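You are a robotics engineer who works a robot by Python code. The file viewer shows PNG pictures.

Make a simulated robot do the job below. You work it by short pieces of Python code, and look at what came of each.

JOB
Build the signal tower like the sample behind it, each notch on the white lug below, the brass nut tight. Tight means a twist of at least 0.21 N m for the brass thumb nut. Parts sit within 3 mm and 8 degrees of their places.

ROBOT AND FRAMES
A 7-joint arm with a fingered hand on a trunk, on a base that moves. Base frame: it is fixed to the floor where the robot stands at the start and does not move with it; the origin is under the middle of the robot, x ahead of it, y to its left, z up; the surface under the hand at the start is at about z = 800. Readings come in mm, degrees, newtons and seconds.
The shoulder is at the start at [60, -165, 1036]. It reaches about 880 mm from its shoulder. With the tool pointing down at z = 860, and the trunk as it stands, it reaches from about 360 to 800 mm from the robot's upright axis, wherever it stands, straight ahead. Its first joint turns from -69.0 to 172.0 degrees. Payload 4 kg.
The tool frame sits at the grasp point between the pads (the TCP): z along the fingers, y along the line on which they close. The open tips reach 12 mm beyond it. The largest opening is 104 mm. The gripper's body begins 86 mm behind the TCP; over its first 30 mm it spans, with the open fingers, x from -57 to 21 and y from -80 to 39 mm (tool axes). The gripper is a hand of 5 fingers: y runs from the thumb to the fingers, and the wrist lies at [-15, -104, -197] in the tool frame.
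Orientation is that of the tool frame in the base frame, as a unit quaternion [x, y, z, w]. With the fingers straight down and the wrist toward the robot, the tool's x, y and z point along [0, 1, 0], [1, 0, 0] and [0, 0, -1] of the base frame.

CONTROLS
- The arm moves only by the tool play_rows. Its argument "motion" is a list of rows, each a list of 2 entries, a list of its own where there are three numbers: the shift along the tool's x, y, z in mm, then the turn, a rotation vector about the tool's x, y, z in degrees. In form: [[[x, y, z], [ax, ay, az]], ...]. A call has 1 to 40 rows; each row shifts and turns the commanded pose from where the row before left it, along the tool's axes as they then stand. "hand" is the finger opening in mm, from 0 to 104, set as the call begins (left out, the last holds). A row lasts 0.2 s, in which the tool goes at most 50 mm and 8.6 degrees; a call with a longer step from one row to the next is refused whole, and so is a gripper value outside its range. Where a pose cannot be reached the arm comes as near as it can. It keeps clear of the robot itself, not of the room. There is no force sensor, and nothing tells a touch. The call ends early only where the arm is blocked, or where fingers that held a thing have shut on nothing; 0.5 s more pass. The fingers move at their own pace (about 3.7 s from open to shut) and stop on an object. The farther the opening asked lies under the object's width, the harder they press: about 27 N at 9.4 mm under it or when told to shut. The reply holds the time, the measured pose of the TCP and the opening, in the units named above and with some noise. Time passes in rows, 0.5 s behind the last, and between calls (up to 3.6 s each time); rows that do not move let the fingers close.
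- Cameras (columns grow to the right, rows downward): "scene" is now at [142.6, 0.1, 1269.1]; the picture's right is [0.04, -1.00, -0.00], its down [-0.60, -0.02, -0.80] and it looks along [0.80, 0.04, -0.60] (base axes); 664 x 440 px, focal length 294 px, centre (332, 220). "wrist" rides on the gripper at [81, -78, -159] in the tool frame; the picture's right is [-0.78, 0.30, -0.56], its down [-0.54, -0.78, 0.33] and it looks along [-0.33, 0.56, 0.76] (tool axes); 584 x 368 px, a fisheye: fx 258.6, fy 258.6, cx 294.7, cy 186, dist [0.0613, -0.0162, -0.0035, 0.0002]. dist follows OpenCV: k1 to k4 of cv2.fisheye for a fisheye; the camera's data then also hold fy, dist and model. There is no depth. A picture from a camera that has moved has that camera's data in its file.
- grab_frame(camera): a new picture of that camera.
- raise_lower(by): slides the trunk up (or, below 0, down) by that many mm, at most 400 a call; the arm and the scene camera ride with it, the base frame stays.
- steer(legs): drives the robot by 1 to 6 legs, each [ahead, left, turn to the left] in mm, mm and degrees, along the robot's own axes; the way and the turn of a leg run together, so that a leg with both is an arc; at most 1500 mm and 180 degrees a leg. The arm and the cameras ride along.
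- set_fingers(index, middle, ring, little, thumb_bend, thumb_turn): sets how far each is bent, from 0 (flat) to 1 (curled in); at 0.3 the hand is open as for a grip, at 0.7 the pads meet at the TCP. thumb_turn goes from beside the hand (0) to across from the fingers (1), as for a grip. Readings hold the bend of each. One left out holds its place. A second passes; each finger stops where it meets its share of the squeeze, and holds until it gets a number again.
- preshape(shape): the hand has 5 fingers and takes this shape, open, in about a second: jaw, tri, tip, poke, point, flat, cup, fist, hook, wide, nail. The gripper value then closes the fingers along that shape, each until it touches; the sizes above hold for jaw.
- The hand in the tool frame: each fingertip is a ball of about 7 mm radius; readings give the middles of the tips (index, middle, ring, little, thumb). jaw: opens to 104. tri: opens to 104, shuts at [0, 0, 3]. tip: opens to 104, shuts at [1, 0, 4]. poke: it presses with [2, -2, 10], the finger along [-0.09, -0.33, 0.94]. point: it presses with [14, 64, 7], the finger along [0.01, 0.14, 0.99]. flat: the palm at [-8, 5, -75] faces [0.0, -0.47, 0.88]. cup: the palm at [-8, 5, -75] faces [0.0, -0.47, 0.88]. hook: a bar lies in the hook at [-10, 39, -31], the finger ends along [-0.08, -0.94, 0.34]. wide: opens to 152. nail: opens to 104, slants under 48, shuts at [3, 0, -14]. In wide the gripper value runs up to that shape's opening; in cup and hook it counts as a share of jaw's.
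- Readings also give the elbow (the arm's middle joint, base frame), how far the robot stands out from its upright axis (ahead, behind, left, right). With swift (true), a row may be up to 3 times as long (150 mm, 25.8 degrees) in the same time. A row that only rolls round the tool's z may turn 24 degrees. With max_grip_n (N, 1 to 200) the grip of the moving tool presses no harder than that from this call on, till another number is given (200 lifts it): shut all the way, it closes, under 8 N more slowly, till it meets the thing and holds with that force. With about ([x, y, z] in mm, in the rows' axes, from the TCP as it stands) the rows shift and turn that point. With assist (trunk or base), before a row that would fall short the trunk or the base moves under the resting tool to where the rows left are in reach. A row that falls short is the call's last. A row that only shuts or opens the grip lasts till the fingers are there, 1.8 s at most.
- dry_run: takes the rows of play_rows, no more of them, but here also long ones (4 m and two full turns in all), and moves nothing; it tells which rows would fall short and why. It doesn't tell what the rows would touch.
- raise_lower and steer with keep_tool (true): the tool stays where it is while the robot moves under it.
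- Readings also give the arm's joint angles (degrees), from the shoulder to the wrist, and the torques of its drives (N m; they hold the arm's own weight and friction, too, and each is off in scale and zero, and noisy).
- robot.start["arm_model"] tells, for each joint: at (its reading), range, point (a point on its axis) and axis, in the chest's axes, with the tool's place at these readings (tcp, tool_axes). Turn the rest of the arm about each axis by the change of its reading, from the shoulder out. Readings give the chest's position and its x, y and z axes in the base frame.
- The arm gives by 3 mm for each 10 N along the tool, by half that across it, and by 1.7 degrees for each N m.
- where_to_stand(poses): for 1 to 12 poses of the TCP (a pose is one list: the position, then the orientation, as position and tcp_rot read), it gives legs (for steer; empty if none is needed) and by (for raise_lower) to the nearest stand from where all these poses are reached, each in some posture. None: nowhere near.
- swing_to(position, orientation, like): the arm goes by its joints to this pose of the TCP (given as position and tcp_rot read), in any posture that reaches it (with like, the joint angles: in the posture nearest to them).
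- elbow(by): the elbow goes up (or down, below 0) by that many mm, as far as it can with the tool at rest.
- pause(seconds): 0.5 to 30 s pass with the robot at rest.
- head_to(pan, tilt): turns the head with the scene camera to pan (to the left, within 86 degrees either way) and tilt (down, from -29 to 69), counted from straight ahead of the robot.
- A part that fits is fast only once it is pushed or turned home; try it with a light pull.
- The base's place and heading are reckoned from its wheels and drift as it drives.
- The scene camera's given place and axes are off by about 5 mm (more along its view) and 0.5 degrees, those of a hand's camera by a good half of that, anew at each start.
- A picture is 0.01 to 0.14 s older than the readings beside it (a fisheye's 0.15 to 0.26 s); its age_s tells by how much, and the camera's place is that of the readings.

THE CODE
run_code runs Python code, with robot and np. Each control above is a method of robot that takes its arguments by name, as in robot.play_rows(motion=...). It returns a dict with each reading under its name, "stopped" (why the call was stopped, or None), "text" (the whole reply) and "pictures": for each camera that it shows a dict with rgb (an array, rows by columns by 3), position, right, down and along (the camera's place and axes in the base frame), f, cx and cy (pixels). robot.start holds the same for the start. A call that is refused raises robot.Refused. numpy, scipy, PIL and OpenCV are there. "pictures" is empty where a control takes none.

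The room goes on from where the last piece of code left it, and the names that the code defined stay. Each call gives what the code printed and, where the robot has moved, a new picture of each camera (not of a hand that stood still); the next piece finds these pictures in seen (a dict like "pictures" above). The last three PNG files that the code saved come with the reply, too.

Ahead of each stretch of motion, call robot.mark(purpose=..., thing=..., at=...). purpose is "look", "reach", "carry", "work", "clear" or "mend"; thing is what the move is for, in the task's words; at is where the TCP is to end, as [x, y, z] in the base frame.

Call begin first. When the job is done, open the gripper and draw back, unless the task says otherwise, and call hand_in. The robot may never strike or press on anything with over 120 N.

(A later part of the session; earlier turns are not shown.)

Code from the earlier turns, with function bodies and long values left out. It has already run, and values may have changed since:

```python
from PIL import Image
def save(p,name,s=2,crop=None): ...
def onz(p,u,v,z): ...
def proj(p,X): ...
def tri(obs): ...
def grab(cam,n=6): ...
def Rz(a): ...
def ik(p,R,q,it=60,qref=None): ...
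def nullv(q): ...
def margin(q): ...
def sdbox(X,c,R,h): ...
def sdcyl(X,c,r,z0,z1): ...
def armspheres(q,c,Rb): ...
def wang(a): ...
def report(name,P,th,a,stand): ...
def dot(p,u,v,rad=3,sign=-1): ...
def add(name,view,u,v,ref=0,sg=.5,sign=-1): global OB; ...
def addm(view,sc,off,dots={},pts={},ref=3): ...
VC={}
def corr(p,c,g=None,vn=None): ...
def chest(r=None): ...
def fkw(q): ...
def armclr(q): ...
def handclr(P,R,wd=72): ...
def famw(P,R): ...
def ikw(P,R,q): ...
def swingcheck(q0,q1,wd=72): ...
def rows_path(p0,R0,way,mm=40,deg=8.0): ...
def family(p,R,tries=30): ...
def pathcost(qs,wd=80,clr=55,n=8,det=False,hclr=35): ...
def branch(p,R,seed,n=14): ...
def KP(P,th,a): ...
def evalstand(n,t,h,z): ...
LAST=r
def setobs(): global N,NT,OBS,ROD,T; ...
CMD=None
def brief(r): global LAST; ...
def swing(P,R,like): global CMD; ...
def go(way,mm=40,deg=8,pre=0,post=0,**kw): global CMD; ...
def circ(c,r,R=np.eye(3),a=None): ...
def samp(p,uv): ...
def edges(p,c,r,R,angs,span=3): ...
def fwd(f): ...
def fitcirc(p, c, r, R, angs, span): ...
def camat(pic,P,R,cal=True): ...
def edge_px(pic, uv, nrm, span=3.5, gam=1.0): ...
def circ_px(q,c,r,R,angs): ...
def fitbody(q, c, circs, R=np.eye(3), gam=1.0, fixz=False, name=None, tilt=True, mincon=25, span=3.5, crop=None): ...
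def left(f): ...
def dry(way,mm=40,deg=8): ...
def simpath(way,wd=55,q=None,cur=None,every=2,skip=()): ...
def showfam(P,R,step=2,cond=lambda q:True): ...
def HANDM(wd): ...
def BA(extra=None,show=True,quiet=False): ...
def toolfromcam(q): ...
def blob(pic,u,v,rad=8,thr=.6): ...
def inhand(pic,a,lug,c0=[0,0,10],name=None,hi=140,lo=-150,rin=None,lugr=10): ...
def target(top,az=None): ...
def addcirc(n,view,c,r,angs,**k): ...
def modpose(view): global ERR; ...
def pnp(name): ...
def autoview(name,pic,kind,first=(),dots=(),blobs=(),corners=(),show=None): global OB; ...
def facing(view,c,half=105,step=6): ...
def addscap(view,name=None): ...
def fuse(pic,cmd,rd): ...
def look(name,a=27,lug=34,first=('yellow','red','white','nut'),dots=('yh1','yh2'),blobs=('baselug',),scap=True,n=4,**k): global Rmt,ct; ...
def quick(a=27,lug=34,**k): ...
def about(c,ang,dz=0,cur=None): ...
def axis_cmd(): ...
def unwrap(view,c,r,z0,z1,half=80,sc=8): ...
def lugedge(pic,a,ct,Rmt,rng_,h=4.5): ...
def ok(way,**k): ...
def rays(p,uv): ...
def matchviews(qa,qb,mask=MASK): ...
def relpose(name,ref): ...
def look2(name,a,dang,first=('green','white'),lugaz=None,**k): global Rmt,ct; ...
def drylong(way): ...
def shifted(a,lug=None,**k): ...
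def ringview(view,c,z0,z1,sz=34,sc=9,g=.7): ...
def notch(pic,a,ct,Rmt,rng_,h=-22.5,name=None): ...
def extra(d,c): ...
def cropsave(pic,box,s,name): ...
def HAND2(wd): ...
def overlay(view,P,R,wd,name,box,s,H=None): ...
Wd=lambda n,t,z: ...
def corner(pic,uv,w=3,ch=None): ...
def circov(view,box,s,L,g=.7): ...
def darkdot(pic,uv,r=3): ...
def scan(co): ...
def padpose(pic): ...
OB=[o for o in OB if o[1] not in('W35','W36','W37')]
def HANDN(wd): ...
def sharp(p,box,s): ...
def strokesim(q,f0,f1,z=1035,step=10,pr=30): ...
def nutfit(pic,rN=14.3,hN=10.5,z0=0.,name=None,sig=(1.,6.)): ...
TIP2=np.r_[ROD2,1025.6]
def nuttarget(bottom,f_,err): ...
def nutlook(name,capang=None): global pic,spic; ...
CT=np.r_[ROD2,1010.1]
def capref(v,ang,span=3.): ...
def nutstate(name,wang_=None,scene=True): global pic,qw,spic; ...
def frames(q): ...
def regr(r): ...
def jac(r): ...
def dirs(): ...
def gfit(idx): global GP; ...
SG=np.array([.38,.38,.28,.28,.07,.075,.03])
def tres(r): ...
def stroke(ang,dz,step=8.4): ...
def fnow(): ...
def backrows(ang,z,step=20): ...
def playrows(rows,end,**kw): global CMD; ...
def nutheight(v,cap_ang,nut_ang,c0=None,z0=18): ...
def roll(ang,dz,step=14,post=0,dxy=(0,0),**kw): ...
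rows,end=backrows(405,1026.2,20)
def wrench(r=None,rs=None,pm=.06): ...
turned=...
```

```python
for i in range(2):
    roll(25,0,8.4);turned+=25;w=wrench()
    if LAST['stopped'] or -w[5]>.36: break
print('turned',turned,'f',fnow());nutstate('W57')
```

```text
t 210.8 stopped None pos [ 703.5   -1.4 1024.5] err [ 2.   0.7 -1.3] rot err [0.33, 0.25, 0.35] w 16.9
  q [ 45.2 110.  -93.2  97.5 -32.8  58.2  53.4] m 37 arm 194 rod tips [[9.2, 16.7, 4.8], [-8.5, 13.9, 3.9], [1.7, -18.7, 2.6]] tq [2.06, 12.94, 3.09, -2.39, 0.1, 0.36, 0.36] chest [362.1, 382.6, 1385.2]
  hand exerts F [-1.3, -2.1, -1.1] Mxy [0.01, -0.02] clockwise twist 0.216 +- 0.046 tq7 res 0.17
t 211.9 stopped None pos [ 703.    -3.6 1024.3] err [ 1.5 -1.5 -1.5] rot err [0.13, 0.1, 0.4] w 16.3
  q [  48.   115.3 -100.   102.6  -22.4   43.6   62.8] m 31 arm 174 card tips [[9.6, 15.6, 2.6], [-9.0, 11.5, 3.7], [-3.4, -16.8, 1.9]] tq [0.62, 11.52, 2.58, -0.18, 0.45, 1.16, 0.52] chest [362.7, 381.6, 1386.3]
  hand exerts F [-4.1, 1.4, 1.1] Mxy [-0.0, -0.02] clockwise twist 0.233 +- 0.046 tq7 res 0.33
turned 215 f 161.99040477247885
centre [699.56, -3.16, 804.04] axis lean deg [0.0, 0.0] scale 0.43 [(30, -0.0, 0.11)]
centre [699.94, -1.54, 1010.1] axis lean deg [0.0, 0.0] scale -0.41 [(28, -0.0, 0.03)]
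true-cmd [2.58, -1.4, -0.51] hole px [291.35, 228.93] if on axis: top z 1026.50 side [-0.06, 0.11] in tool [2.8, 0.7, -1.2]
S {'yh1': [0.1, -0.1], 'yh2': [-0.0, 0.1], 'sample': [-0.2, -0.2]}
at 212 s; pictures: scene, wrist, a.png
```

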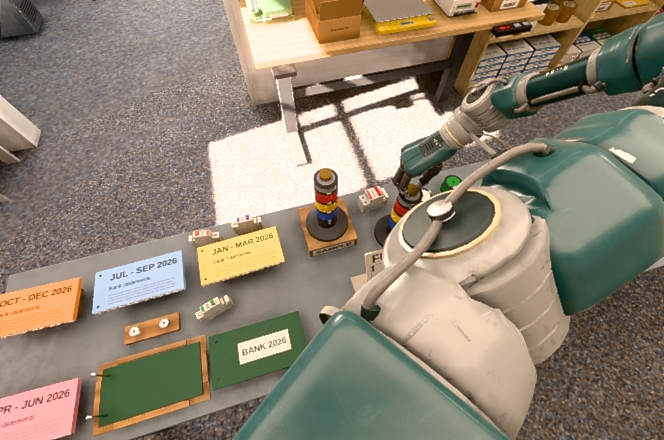

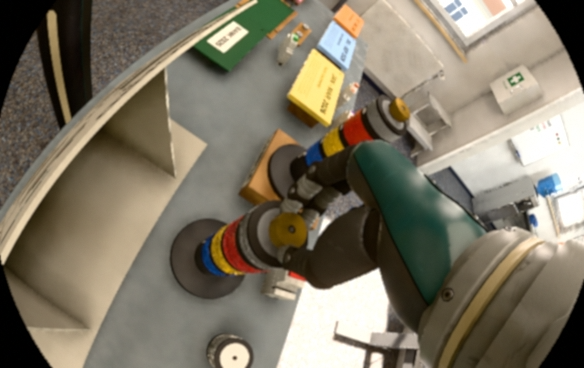

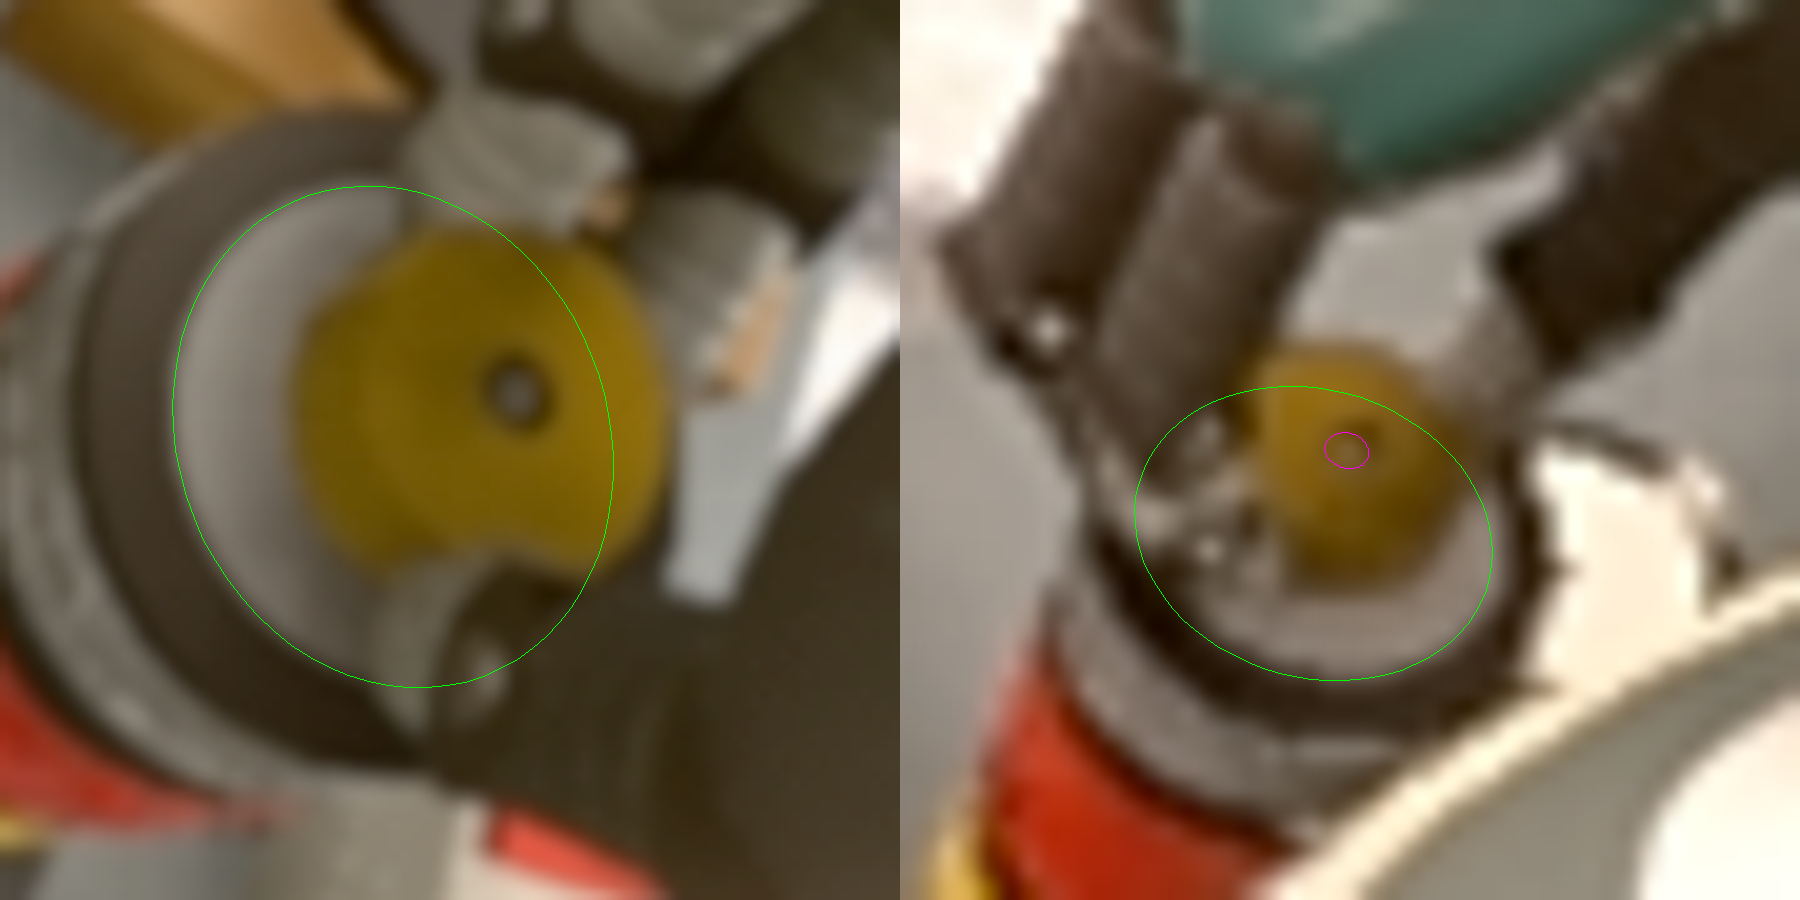

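```python
go([],pre=1,hand=0,max_grip_n=200);wrench()
for i in range(3):
    roll(12,0,6);turned+=12;w=wrench()
    if LAST['stopped'] or -w[5]>.38: break
print('turned',turned,'f',fnow());nutstate('W58')
```

```text
t 212.6 stopped None pos [ 700.6   -7.8 1024.1] err [-0.9 -5.7 -1.7] rot err [-0.06, 0.36, 0.18] w 14.8
  q [  47.8  115.6 -100.   102.8  -22.6   43.4   62.9] m 31 arm 174 card tips [[9.6, 15.6, 2.6], [-9.4, 8.4, 2.2], [0.9, -18.1, 3.4]] tq [1.74, 9.27, 4.94, 0.85, 1.21, 0.69, 0.49] chest [362.2, 379.7, 1385.7]
  hand exerts F [1.1, 5.0, -0.2] Mxy [-0.01, -0.01] clockwise twist 0.296 +- 0.046 tq7 res 0.30
t 213.8 stopped None pos [ 702.3   -1.9 1025.1] err [ 0.8  0.2 -0.7] rot err [0.28, 0.16, -0.01] w 12.0
  q [  48.7  117.8 -102.9  106.1  -16.8   35.2   66.5] m 29 arm 162 card tips [[18.8, 16.4, 3.1], [-9.2, 3.6, -0.4], [4.2, -14.0, 1.9]] tq [1.45, 9.79, 5.72, -1.59, 0.33, -0.38, -0.03] chest [359.8, 381.7, 1385.4]
  hand exerts F [4.3, -0.2, -2.1] Mxy [-0.02, -0.0] clockwise twist -0.111 +- 0.046 tq7 res -0.22
t 214.7 stopped None pos [ 702.5   -0.3 1024.4] err [ 1.   1.8 -1.4] rot err [0.34, 0.24, 0.32] w 13.3
  q [  49.5  120.  -105.2  110.2  -11.7   26.4   69.8] m 27 arm 155 card tips [[13.2, 20.2, 4.0], [-9.5, 1.9, -1.5], [1.2, -12.7, 1.2]] tq [0.08, 11.87, 4.27, -4.33, 0.12, -0.93, 0.05] chest [360.7, 384.4, 1386.2]
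  hand exerts F [1.9, -5.3, -0.6] Mxy [0.02, -0.01] clockwise twist 0.110 +- 0.046 tq7 res -0.14
t 215.5 stopped None pos [ 703.9   -4.7 1024.3] err [ 2.4 -2.6 -1.5] rot err [0.36, -0.05, -0.35] w 11.3
  q [  51.4  122.3 -107.8  114.    -6.3   17.1   72.9] m 24 arm 148 card tips [[10.0, 20.0, 4.7], [-10.3, -3.1, -4.7], [2.2, -10.2, 1.2]] tq [-1.46, 9.52, 2.55, 0.75, -0.07, 1.17, 0.29] chest [361.5, 380.5, 1385.8]
  hand exerts F [-4.9, 2.1, 1.4] Mxy [-0.01, 0.0] clockwise twist -0.060 +- 0.046 tq7 res 0.10
turned 251 f 125.99040477247884
centre [702.5, 6.23, 804.04] axis lean deg [0.0, 0.0] scale 11.21 [(27, -0.05, 0.26)]
centre [703.24, -4.26, 1010.1] axis lean deg [0.0, 0.0] scale 6.43 [(14, 0.03, 0.18)]
true-cmd [0.63, 0.74, -1.83] hole px [291.82, 231.51] if on axis: top z 1022.85 side [0.28, 1.22] in tool [0.52, 0.18, 1.1]
S {'yh1': [-0.0, -0.1], 'yh2': [-0.0, 0.2], 'sample': [0.2, -0.3]}
at 217 s; pictures: scene, wrist, a.png
```

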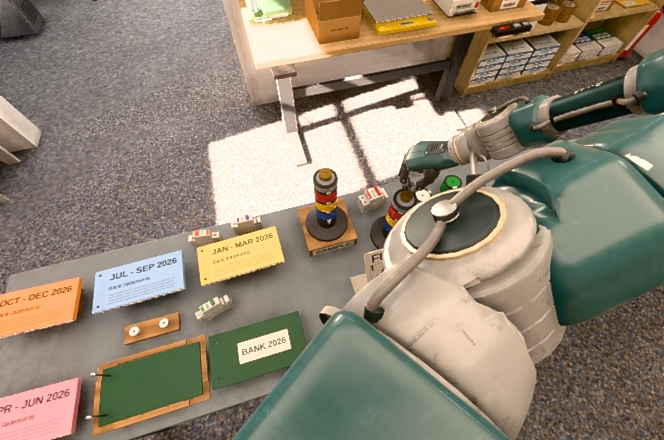

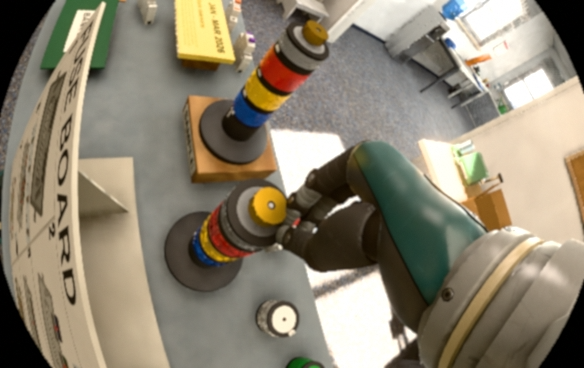

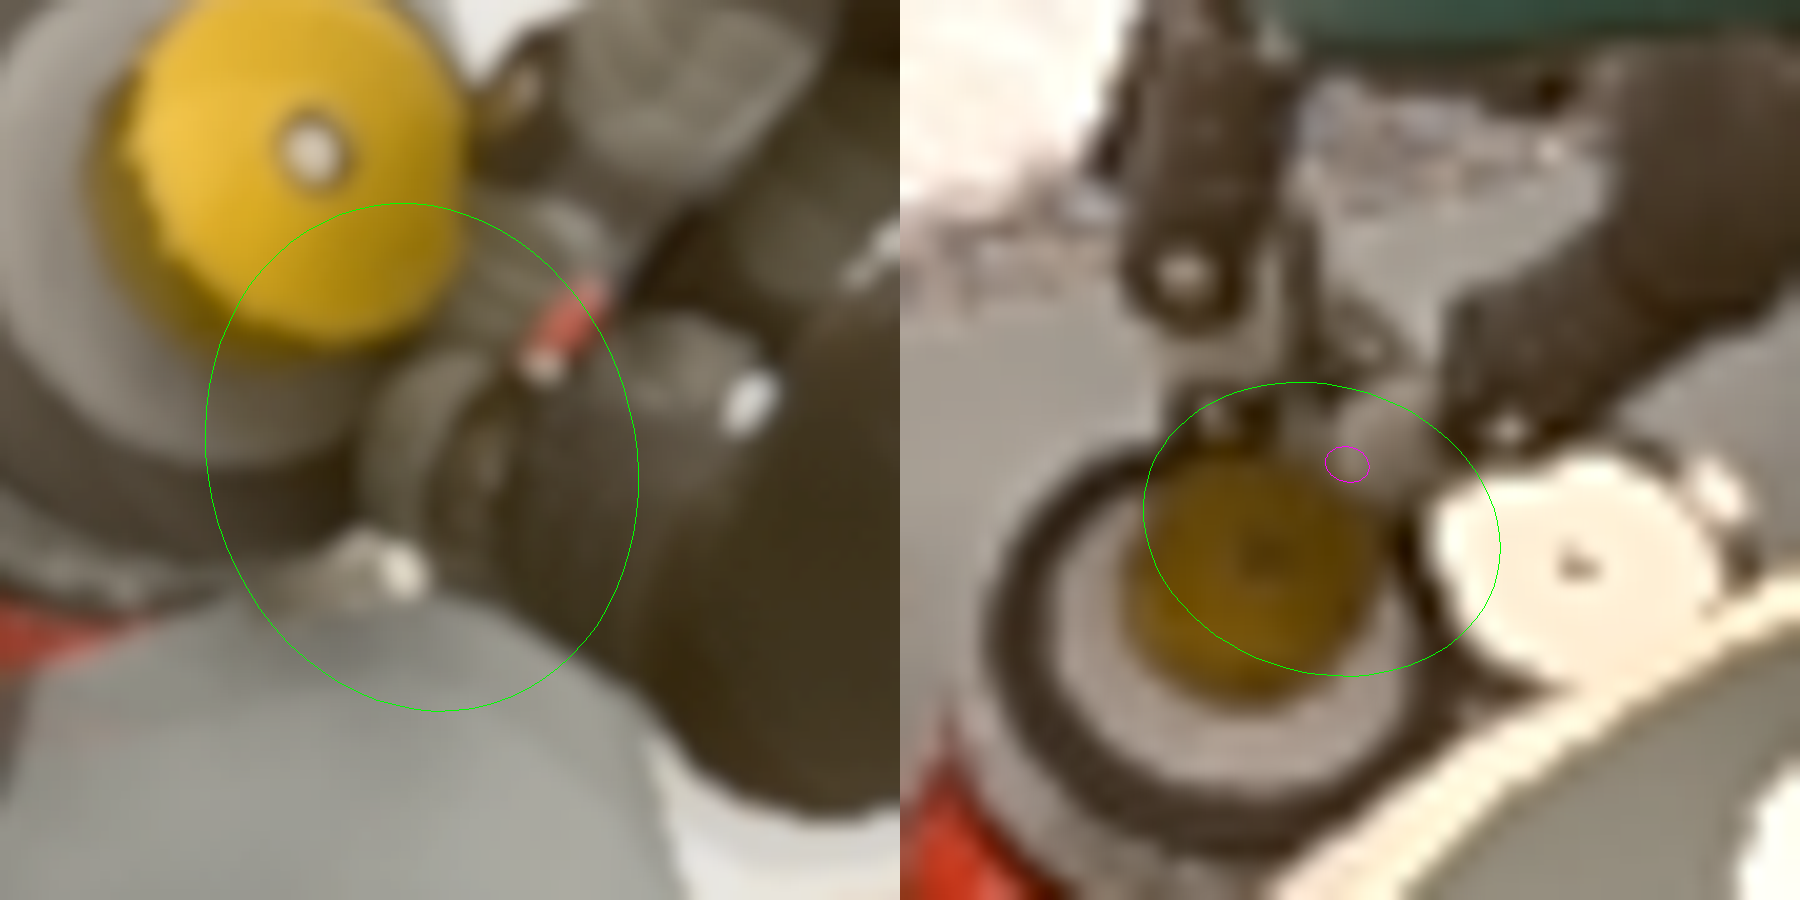

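```python
OB=[o for o in OB if o[1]!='W58']
pic=fuse(grab('wrist',8),CMD,LAST);spic=grab('scene',8);save(pic,'c.png',3)
autoview('W59',pic,'w',('white','yh1','yh2'));addscap('W59');print(pnp('W59'));relpose('W59','W39')
Pt,Rt=toolfromcam(VC['W59']);print('true-cmd',Pt-CMD[0])
autoview('S59',spic,'s',('yh1','yh2','white'),dots=('sample',));addscap('S59');print(pnp('S59'))
cd=onz(VC['W59'],203,250,804);cdisc,_=fitbody(VC['W59'],cd,[(0,60,np.r_[110:300:5])],tilt=False,fixz=True,span=4,name='a.png')
u1=(proj(VC['S'],TIP2)-22).astype(int)
X,e=tri([(VC['W59'],271.2,205.2),(VC['S59'],u1[0]+(1263-900)/20,u1[1]+555/20)]);print('nut top',X,e)
ccap,_=fitbody(VC['W59'],np.r_[X[:2],1010.1],[(0,20.82,np.r_[90:270:5])],tilt=False,fixz=True)
ccs,_=fitbody(VC['S59'],np.r_[X[:2],1010.1],[(0,20.82,np.r_[30:210:6])],tilt=False,fixz=True,span=2)
cropsave(spic,(340,140,470,270),9,'b.png')
```

```text
out yh1
out yh2
W59 {'white': [0.1, 0.1]}
centre [812.96, 161.72, 1055.59] axis lean deg [0.0, 0.0] scale -0.39 [(36, 0.01, 0.07)]
{'white': [0.0, 0.0], 'scap': [0.0, 0.0]}
matches 36 med 0.03 lm [ 0.1 -0.6 -0.  -0. ] x [0.68, -1.24, 0.11, -0.18, -0.09, -0.33] sd [0.37, 0.19, 0.23, 0.04, 0.06, 0.01]
true-cmd [ 1.9 -4.1  0.2]
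S59 {'yh1': [0.0, -0.1], 'yh2': [0.0, 0.2], 'white': [-0.1, 0.1], 'sample': [0.1, -0.4]}
centre [815.23, 160.81, 1055.59] axis lean deg [0.0, 0.0] scale 0.96 [(36, -0.0, 0.06)]
{'yh1': [-0.0, -0.1], 'yh2': [0.0, 0.1], 'white': [-0.1, 0.0], 'sample': [0.1, -0.5], 'scap': [0.0, 0.1]}
centre [700.17, 7.97, 804.0] axis lean deg [0.0, 0.0] scale 2.42 [(38, -0.02, 0.12)]
nut top [ 693.5   19.4 1030.5] [0.2 0.2]
centre [695.96, 19.3, 1010.1] axis lean deg [0.0, 0.0] scale -0.20 [(36, -0.01, 0.08)]
centre [692.92, 13.26, 1010.1] axis lean deg [0.0, 0.0] scale 19.71 [(30, -0.02, 0.15)]
at 217 s; pictures: c.png, a.png, b.png
```

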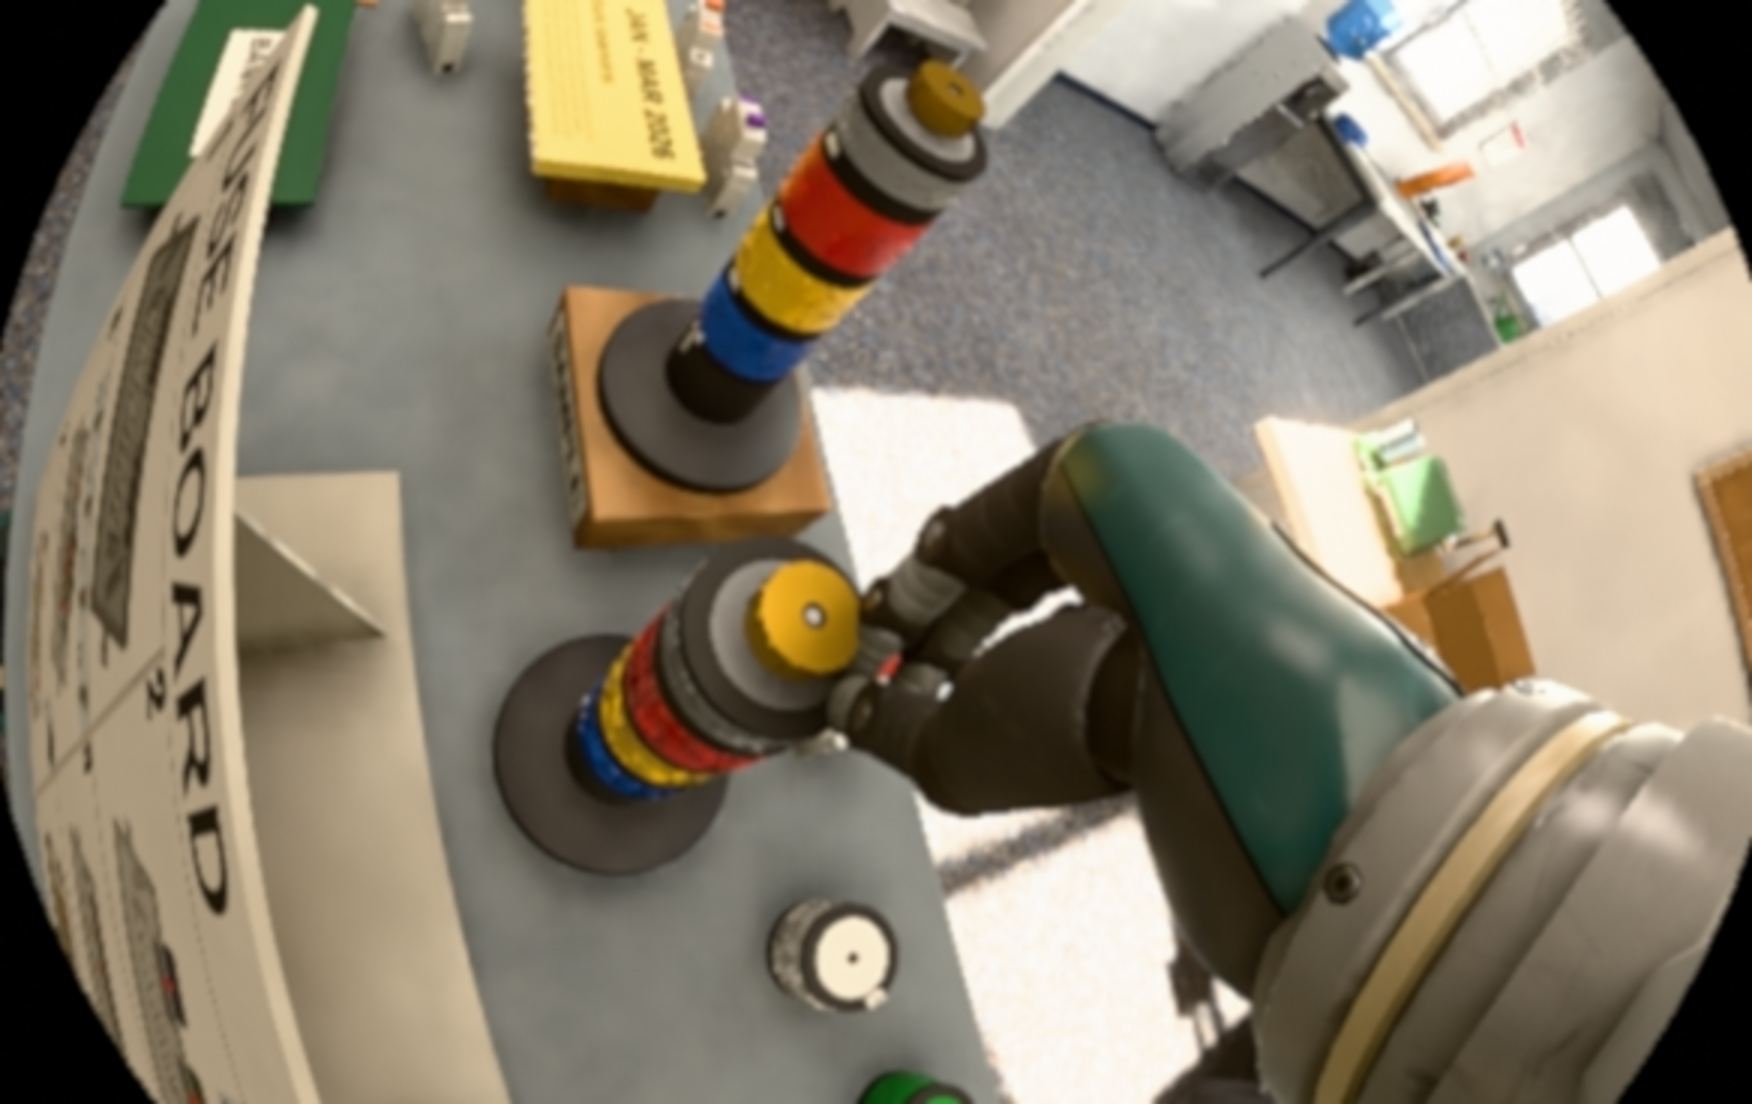

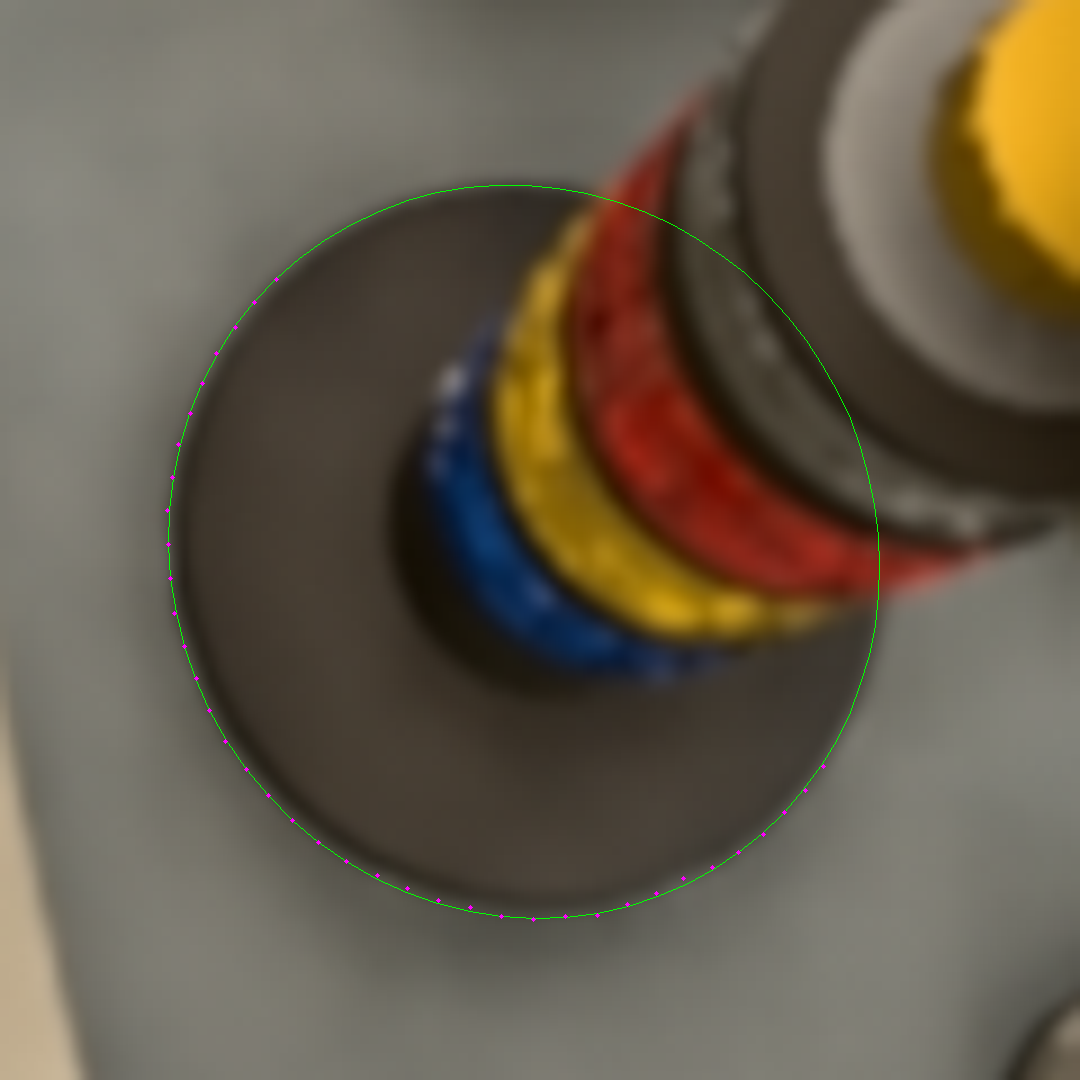

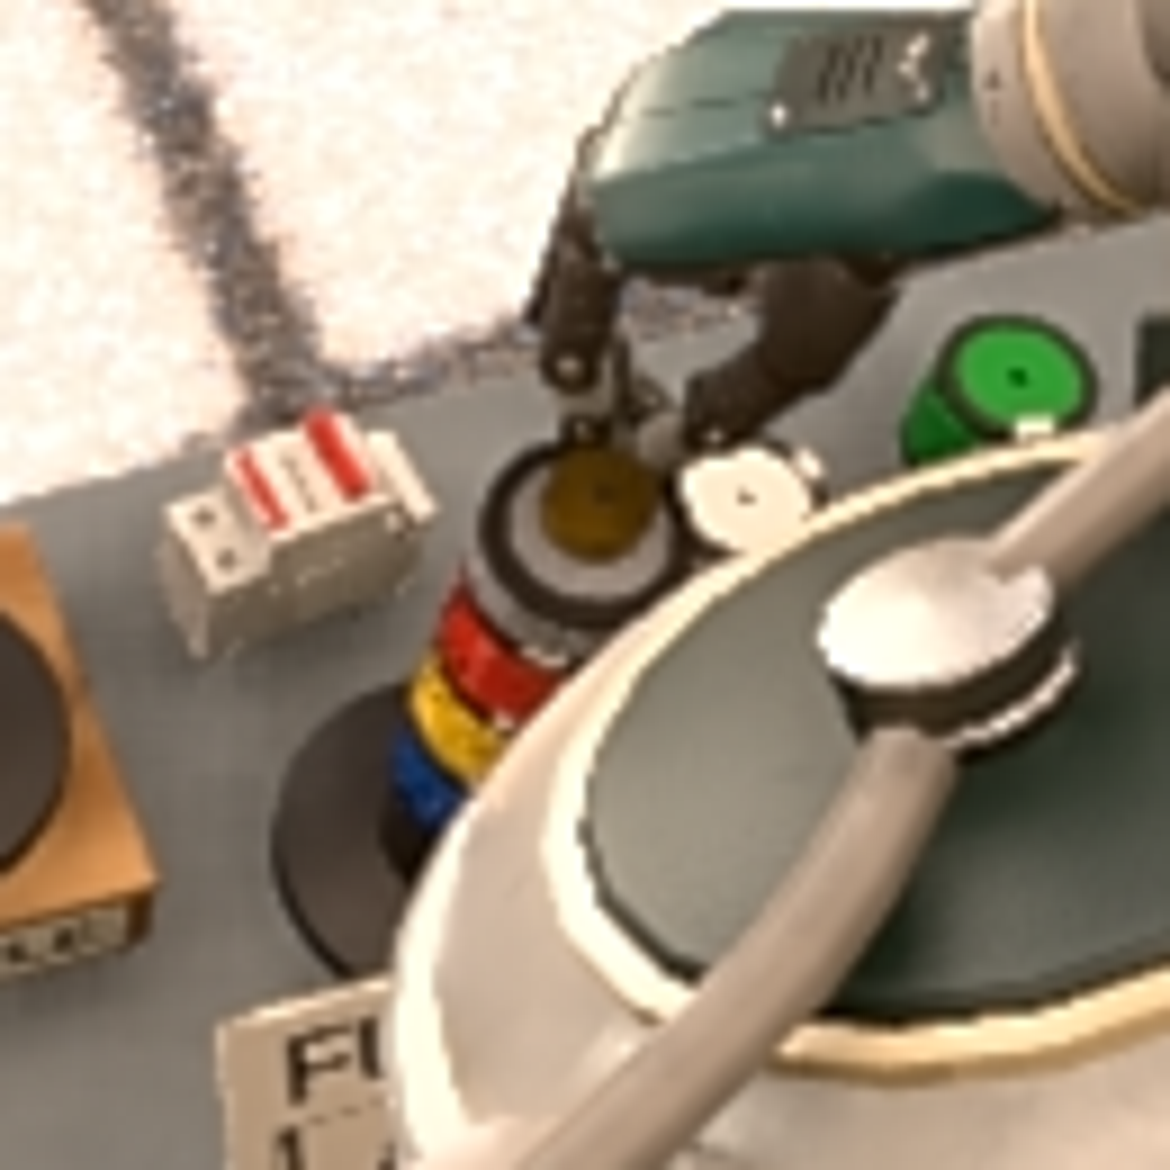

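```python
tg=CMD[0]+18*fwd(300)+[0,0,2]
robot.mark(purpose='mend',thing='signal tower',at=tg.tolist())
r=go([(tg,CMD[1],3)],post=1);wrench()
pic=fuse(grab('wrist',8),CMD,LAST);spic=grab('scene',8);save(pic,'c.png',3);cropsave(spic,(340,140,470,270),9,'b.png')
```

```text
t 218.6 stopped None pos [ 712.   -17.8 1027.4] err [ 1.5 -0.1 -0.4] rot err [0.51, -0.0, 0.01] w 0.0
  q [  50.4  121.4 -106.3  110.7   -6.1   20.    73.5] m 25 arm 154 card tips [[9.6, 3.7, 0.9], [-11.0, -3.0, -1.5], [-0.1, 12.6, -3.3]] tq [-0.13, 8.82, 3.19, -0.87, 0.13, 0.7, 0.2] chest [360.7, 381.5, 1386.1]
  hand exerts F [-0.9, 1.5, -1.6] Mxy [0.03, -0.0] clockwise twist -0.058 +- 0.046 tq7 res 0.01
at 219 s; pictures: scene, wrist, c.png, b.png
```

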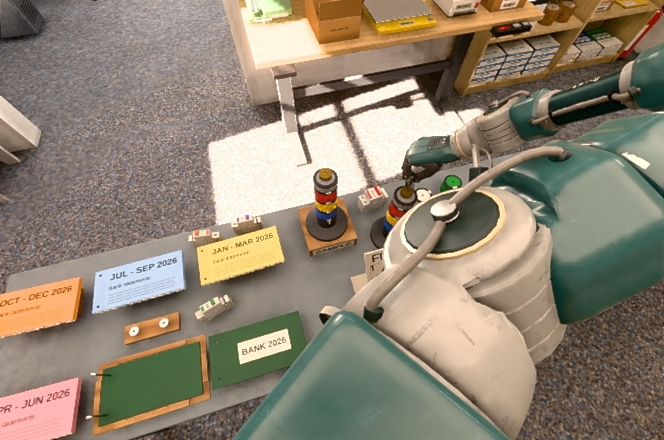

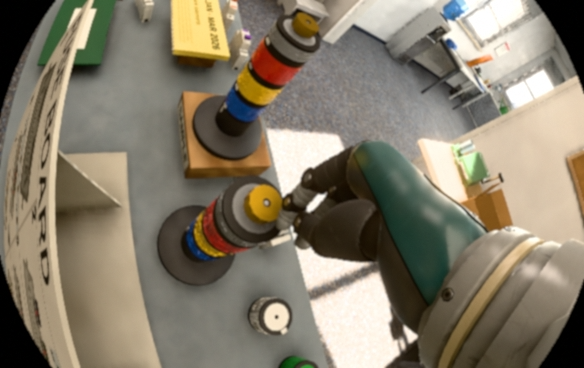

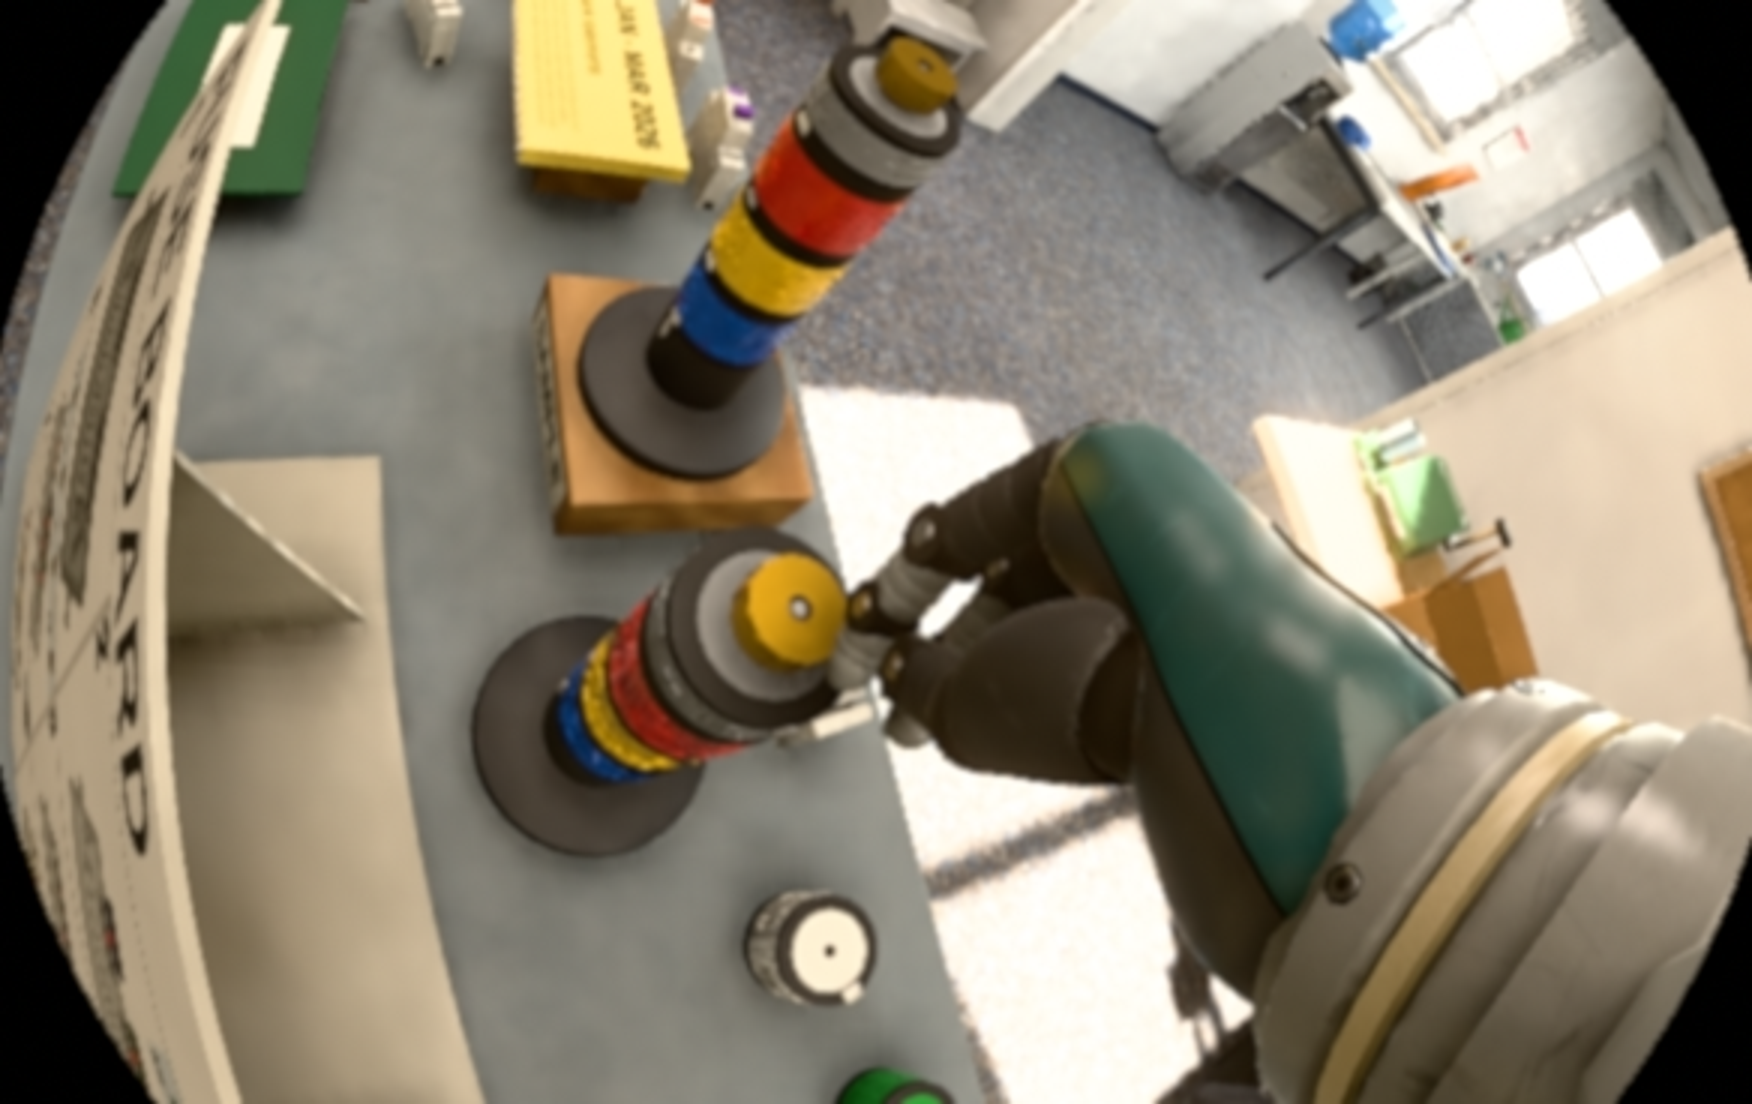

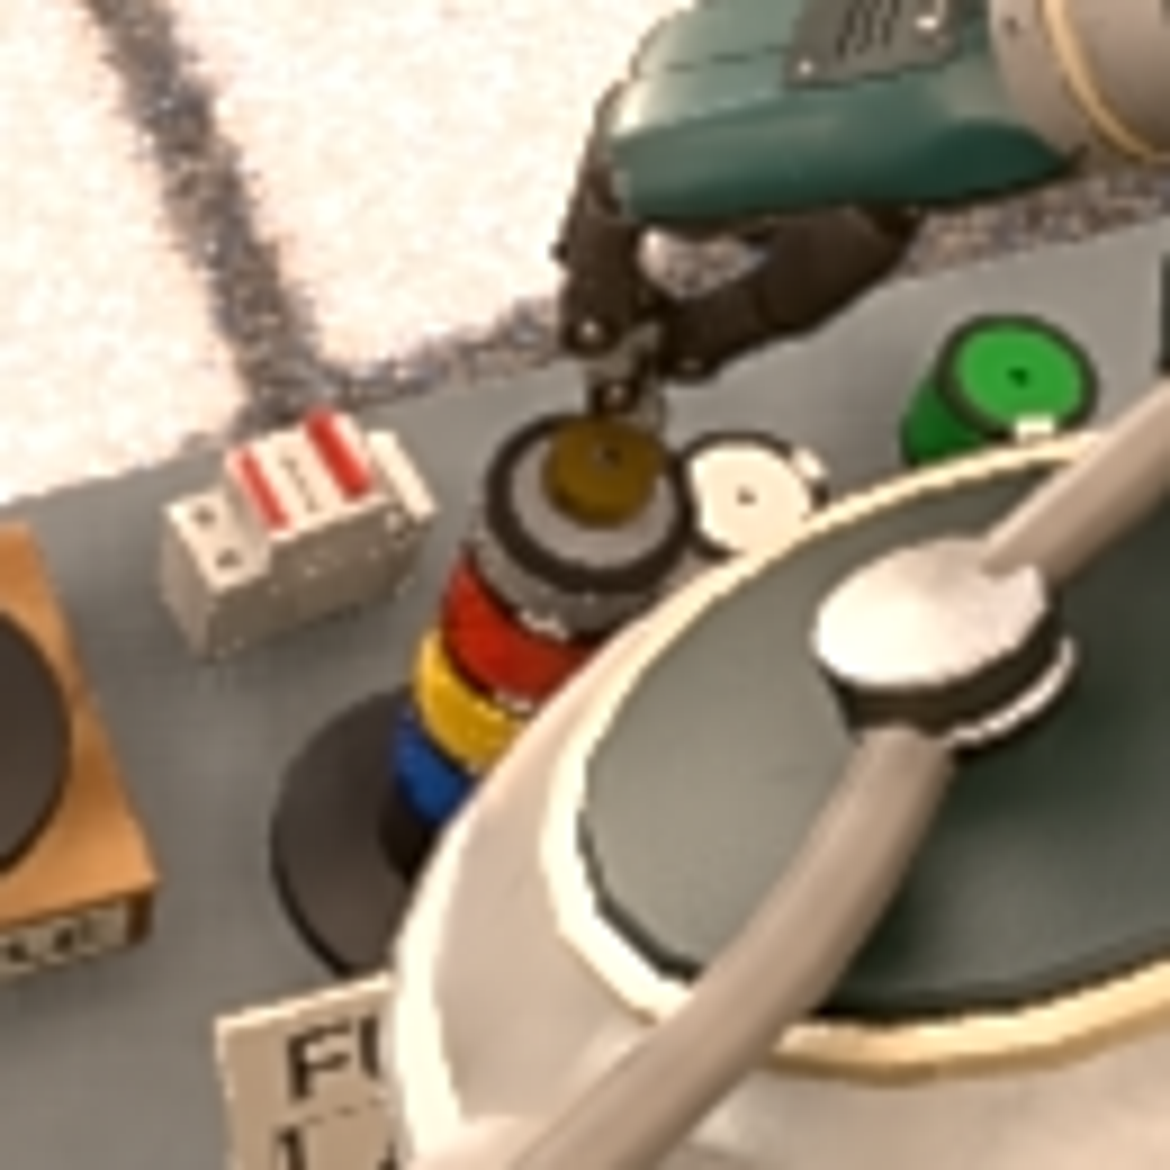

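```python
autoview('W60',pic,'w',('white',));addscap('W60');pnp('W60');relpose('W60','W39')
autoview('S60',spic,'s',('yh1','yh2','white','green'),dots=('sample',));addscap('S60');pnp('S60')
cdisc,_=fitbody(VC['W60'],[700,8,804],[(0,60,np.r_[70:300:5])],tilt=False,fixz=True,span=4)
ccap,_=fitbody(VC['W60'],[700,8,1010.1],[(0,20.82,np.r_[90:270:5])],tilt=False,fixz=True)
ccs,_=fitbody(VC['S60'],ccap,[(0,20.82,np.r_[30:210:6])],tilt=False,fixz=True,span=2)
X,e=tri([(VC['W60'],801/3,608/3),(VC['S60'],340+606/9,140+458/9)]);print('nut top',X,e)
nutheight('W60',np.r_[-85:100:4],np.r_[0:360:6],ccap,z0=16)
Pt,Rt=toolfromcam(VC['W60']);print('nut in tool',Rt.T@(X-Pt))
ims=[unwrap(v,c_,27.5,935,1012,sc=6)[0] for v,c_ in(('S60',ccs),('W60',ccap),('W31',CT),('W48',CT),('W57',CT),('W56',CT))]
Image.fromarray(np.vstack([np.hstack(ims[:3]),np.hstack(ims[3:])])).save('a.png')
Image.fromarray(np.hstack([circov(v,(165,190,315,305),6,[],.7) for v in('W48','W57')])).save('b.png')
```

```text
W60 {'white': [-0.0, 0.0]}
centre [815.95, 162.92, 1055.59] axis lean deg [0.0, 0.0] scale 0.89 [(36, 0.02, 0.07)]
matches 38 med 0.02 lm [ 0.  -1.3 -0.   0.2] x [0.64, -0.19, -1.07, -0.02, 0.02, -0.08] sd [0.34, 0.29, 0.22, 0.04, 0.05, 0.02]
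S60 {'yh1': [0.0, -0.1], 'yh2': [0.0, 0.1], 'white': [-0.1, 0.1], 'green': [0.0, 0.0], 'sample': [0.2, -0.5]}
centre [815.18, 160.61, 1055.59] axis lean deg [0.0, 0.0] scale 1.08 [(36, -0.0, 0.06)]
centre [702.32, 10.03, 804.0] axis lean deg [0.0, 0.0] scale 1.75 [(46, -0.01, 0.12)]
centre [702.06, 10.9, 1010.1] axis lean deg [0.0, 0.0] scale -0.58 [(36, -0.0, 0.06)]
centre [701.81, 10.67, 1010.1] axis lean deg [0.0, 0.0] scale 1.33 [(30, 0.01, 0.05)]
nut top [ 702.5   10.4 1026.7] [0.2 0.2]
centre [702.03, 10.92, 1010.1] axis lean deg [0.0, 0.0] scale -0.75 [(47, 0.0, 0.06)]
centre [702.43, 10.65, 1026.1] axis lean deg [0.0, 0.0] scale -1.10 [(60, -0.0, 0.2)]
W60 nut top over cap [0.03, -0.3, 16.57]
nut in tool [28.7  9.3 -0.4]
at 219 s; pictures: a.png, b.png
```

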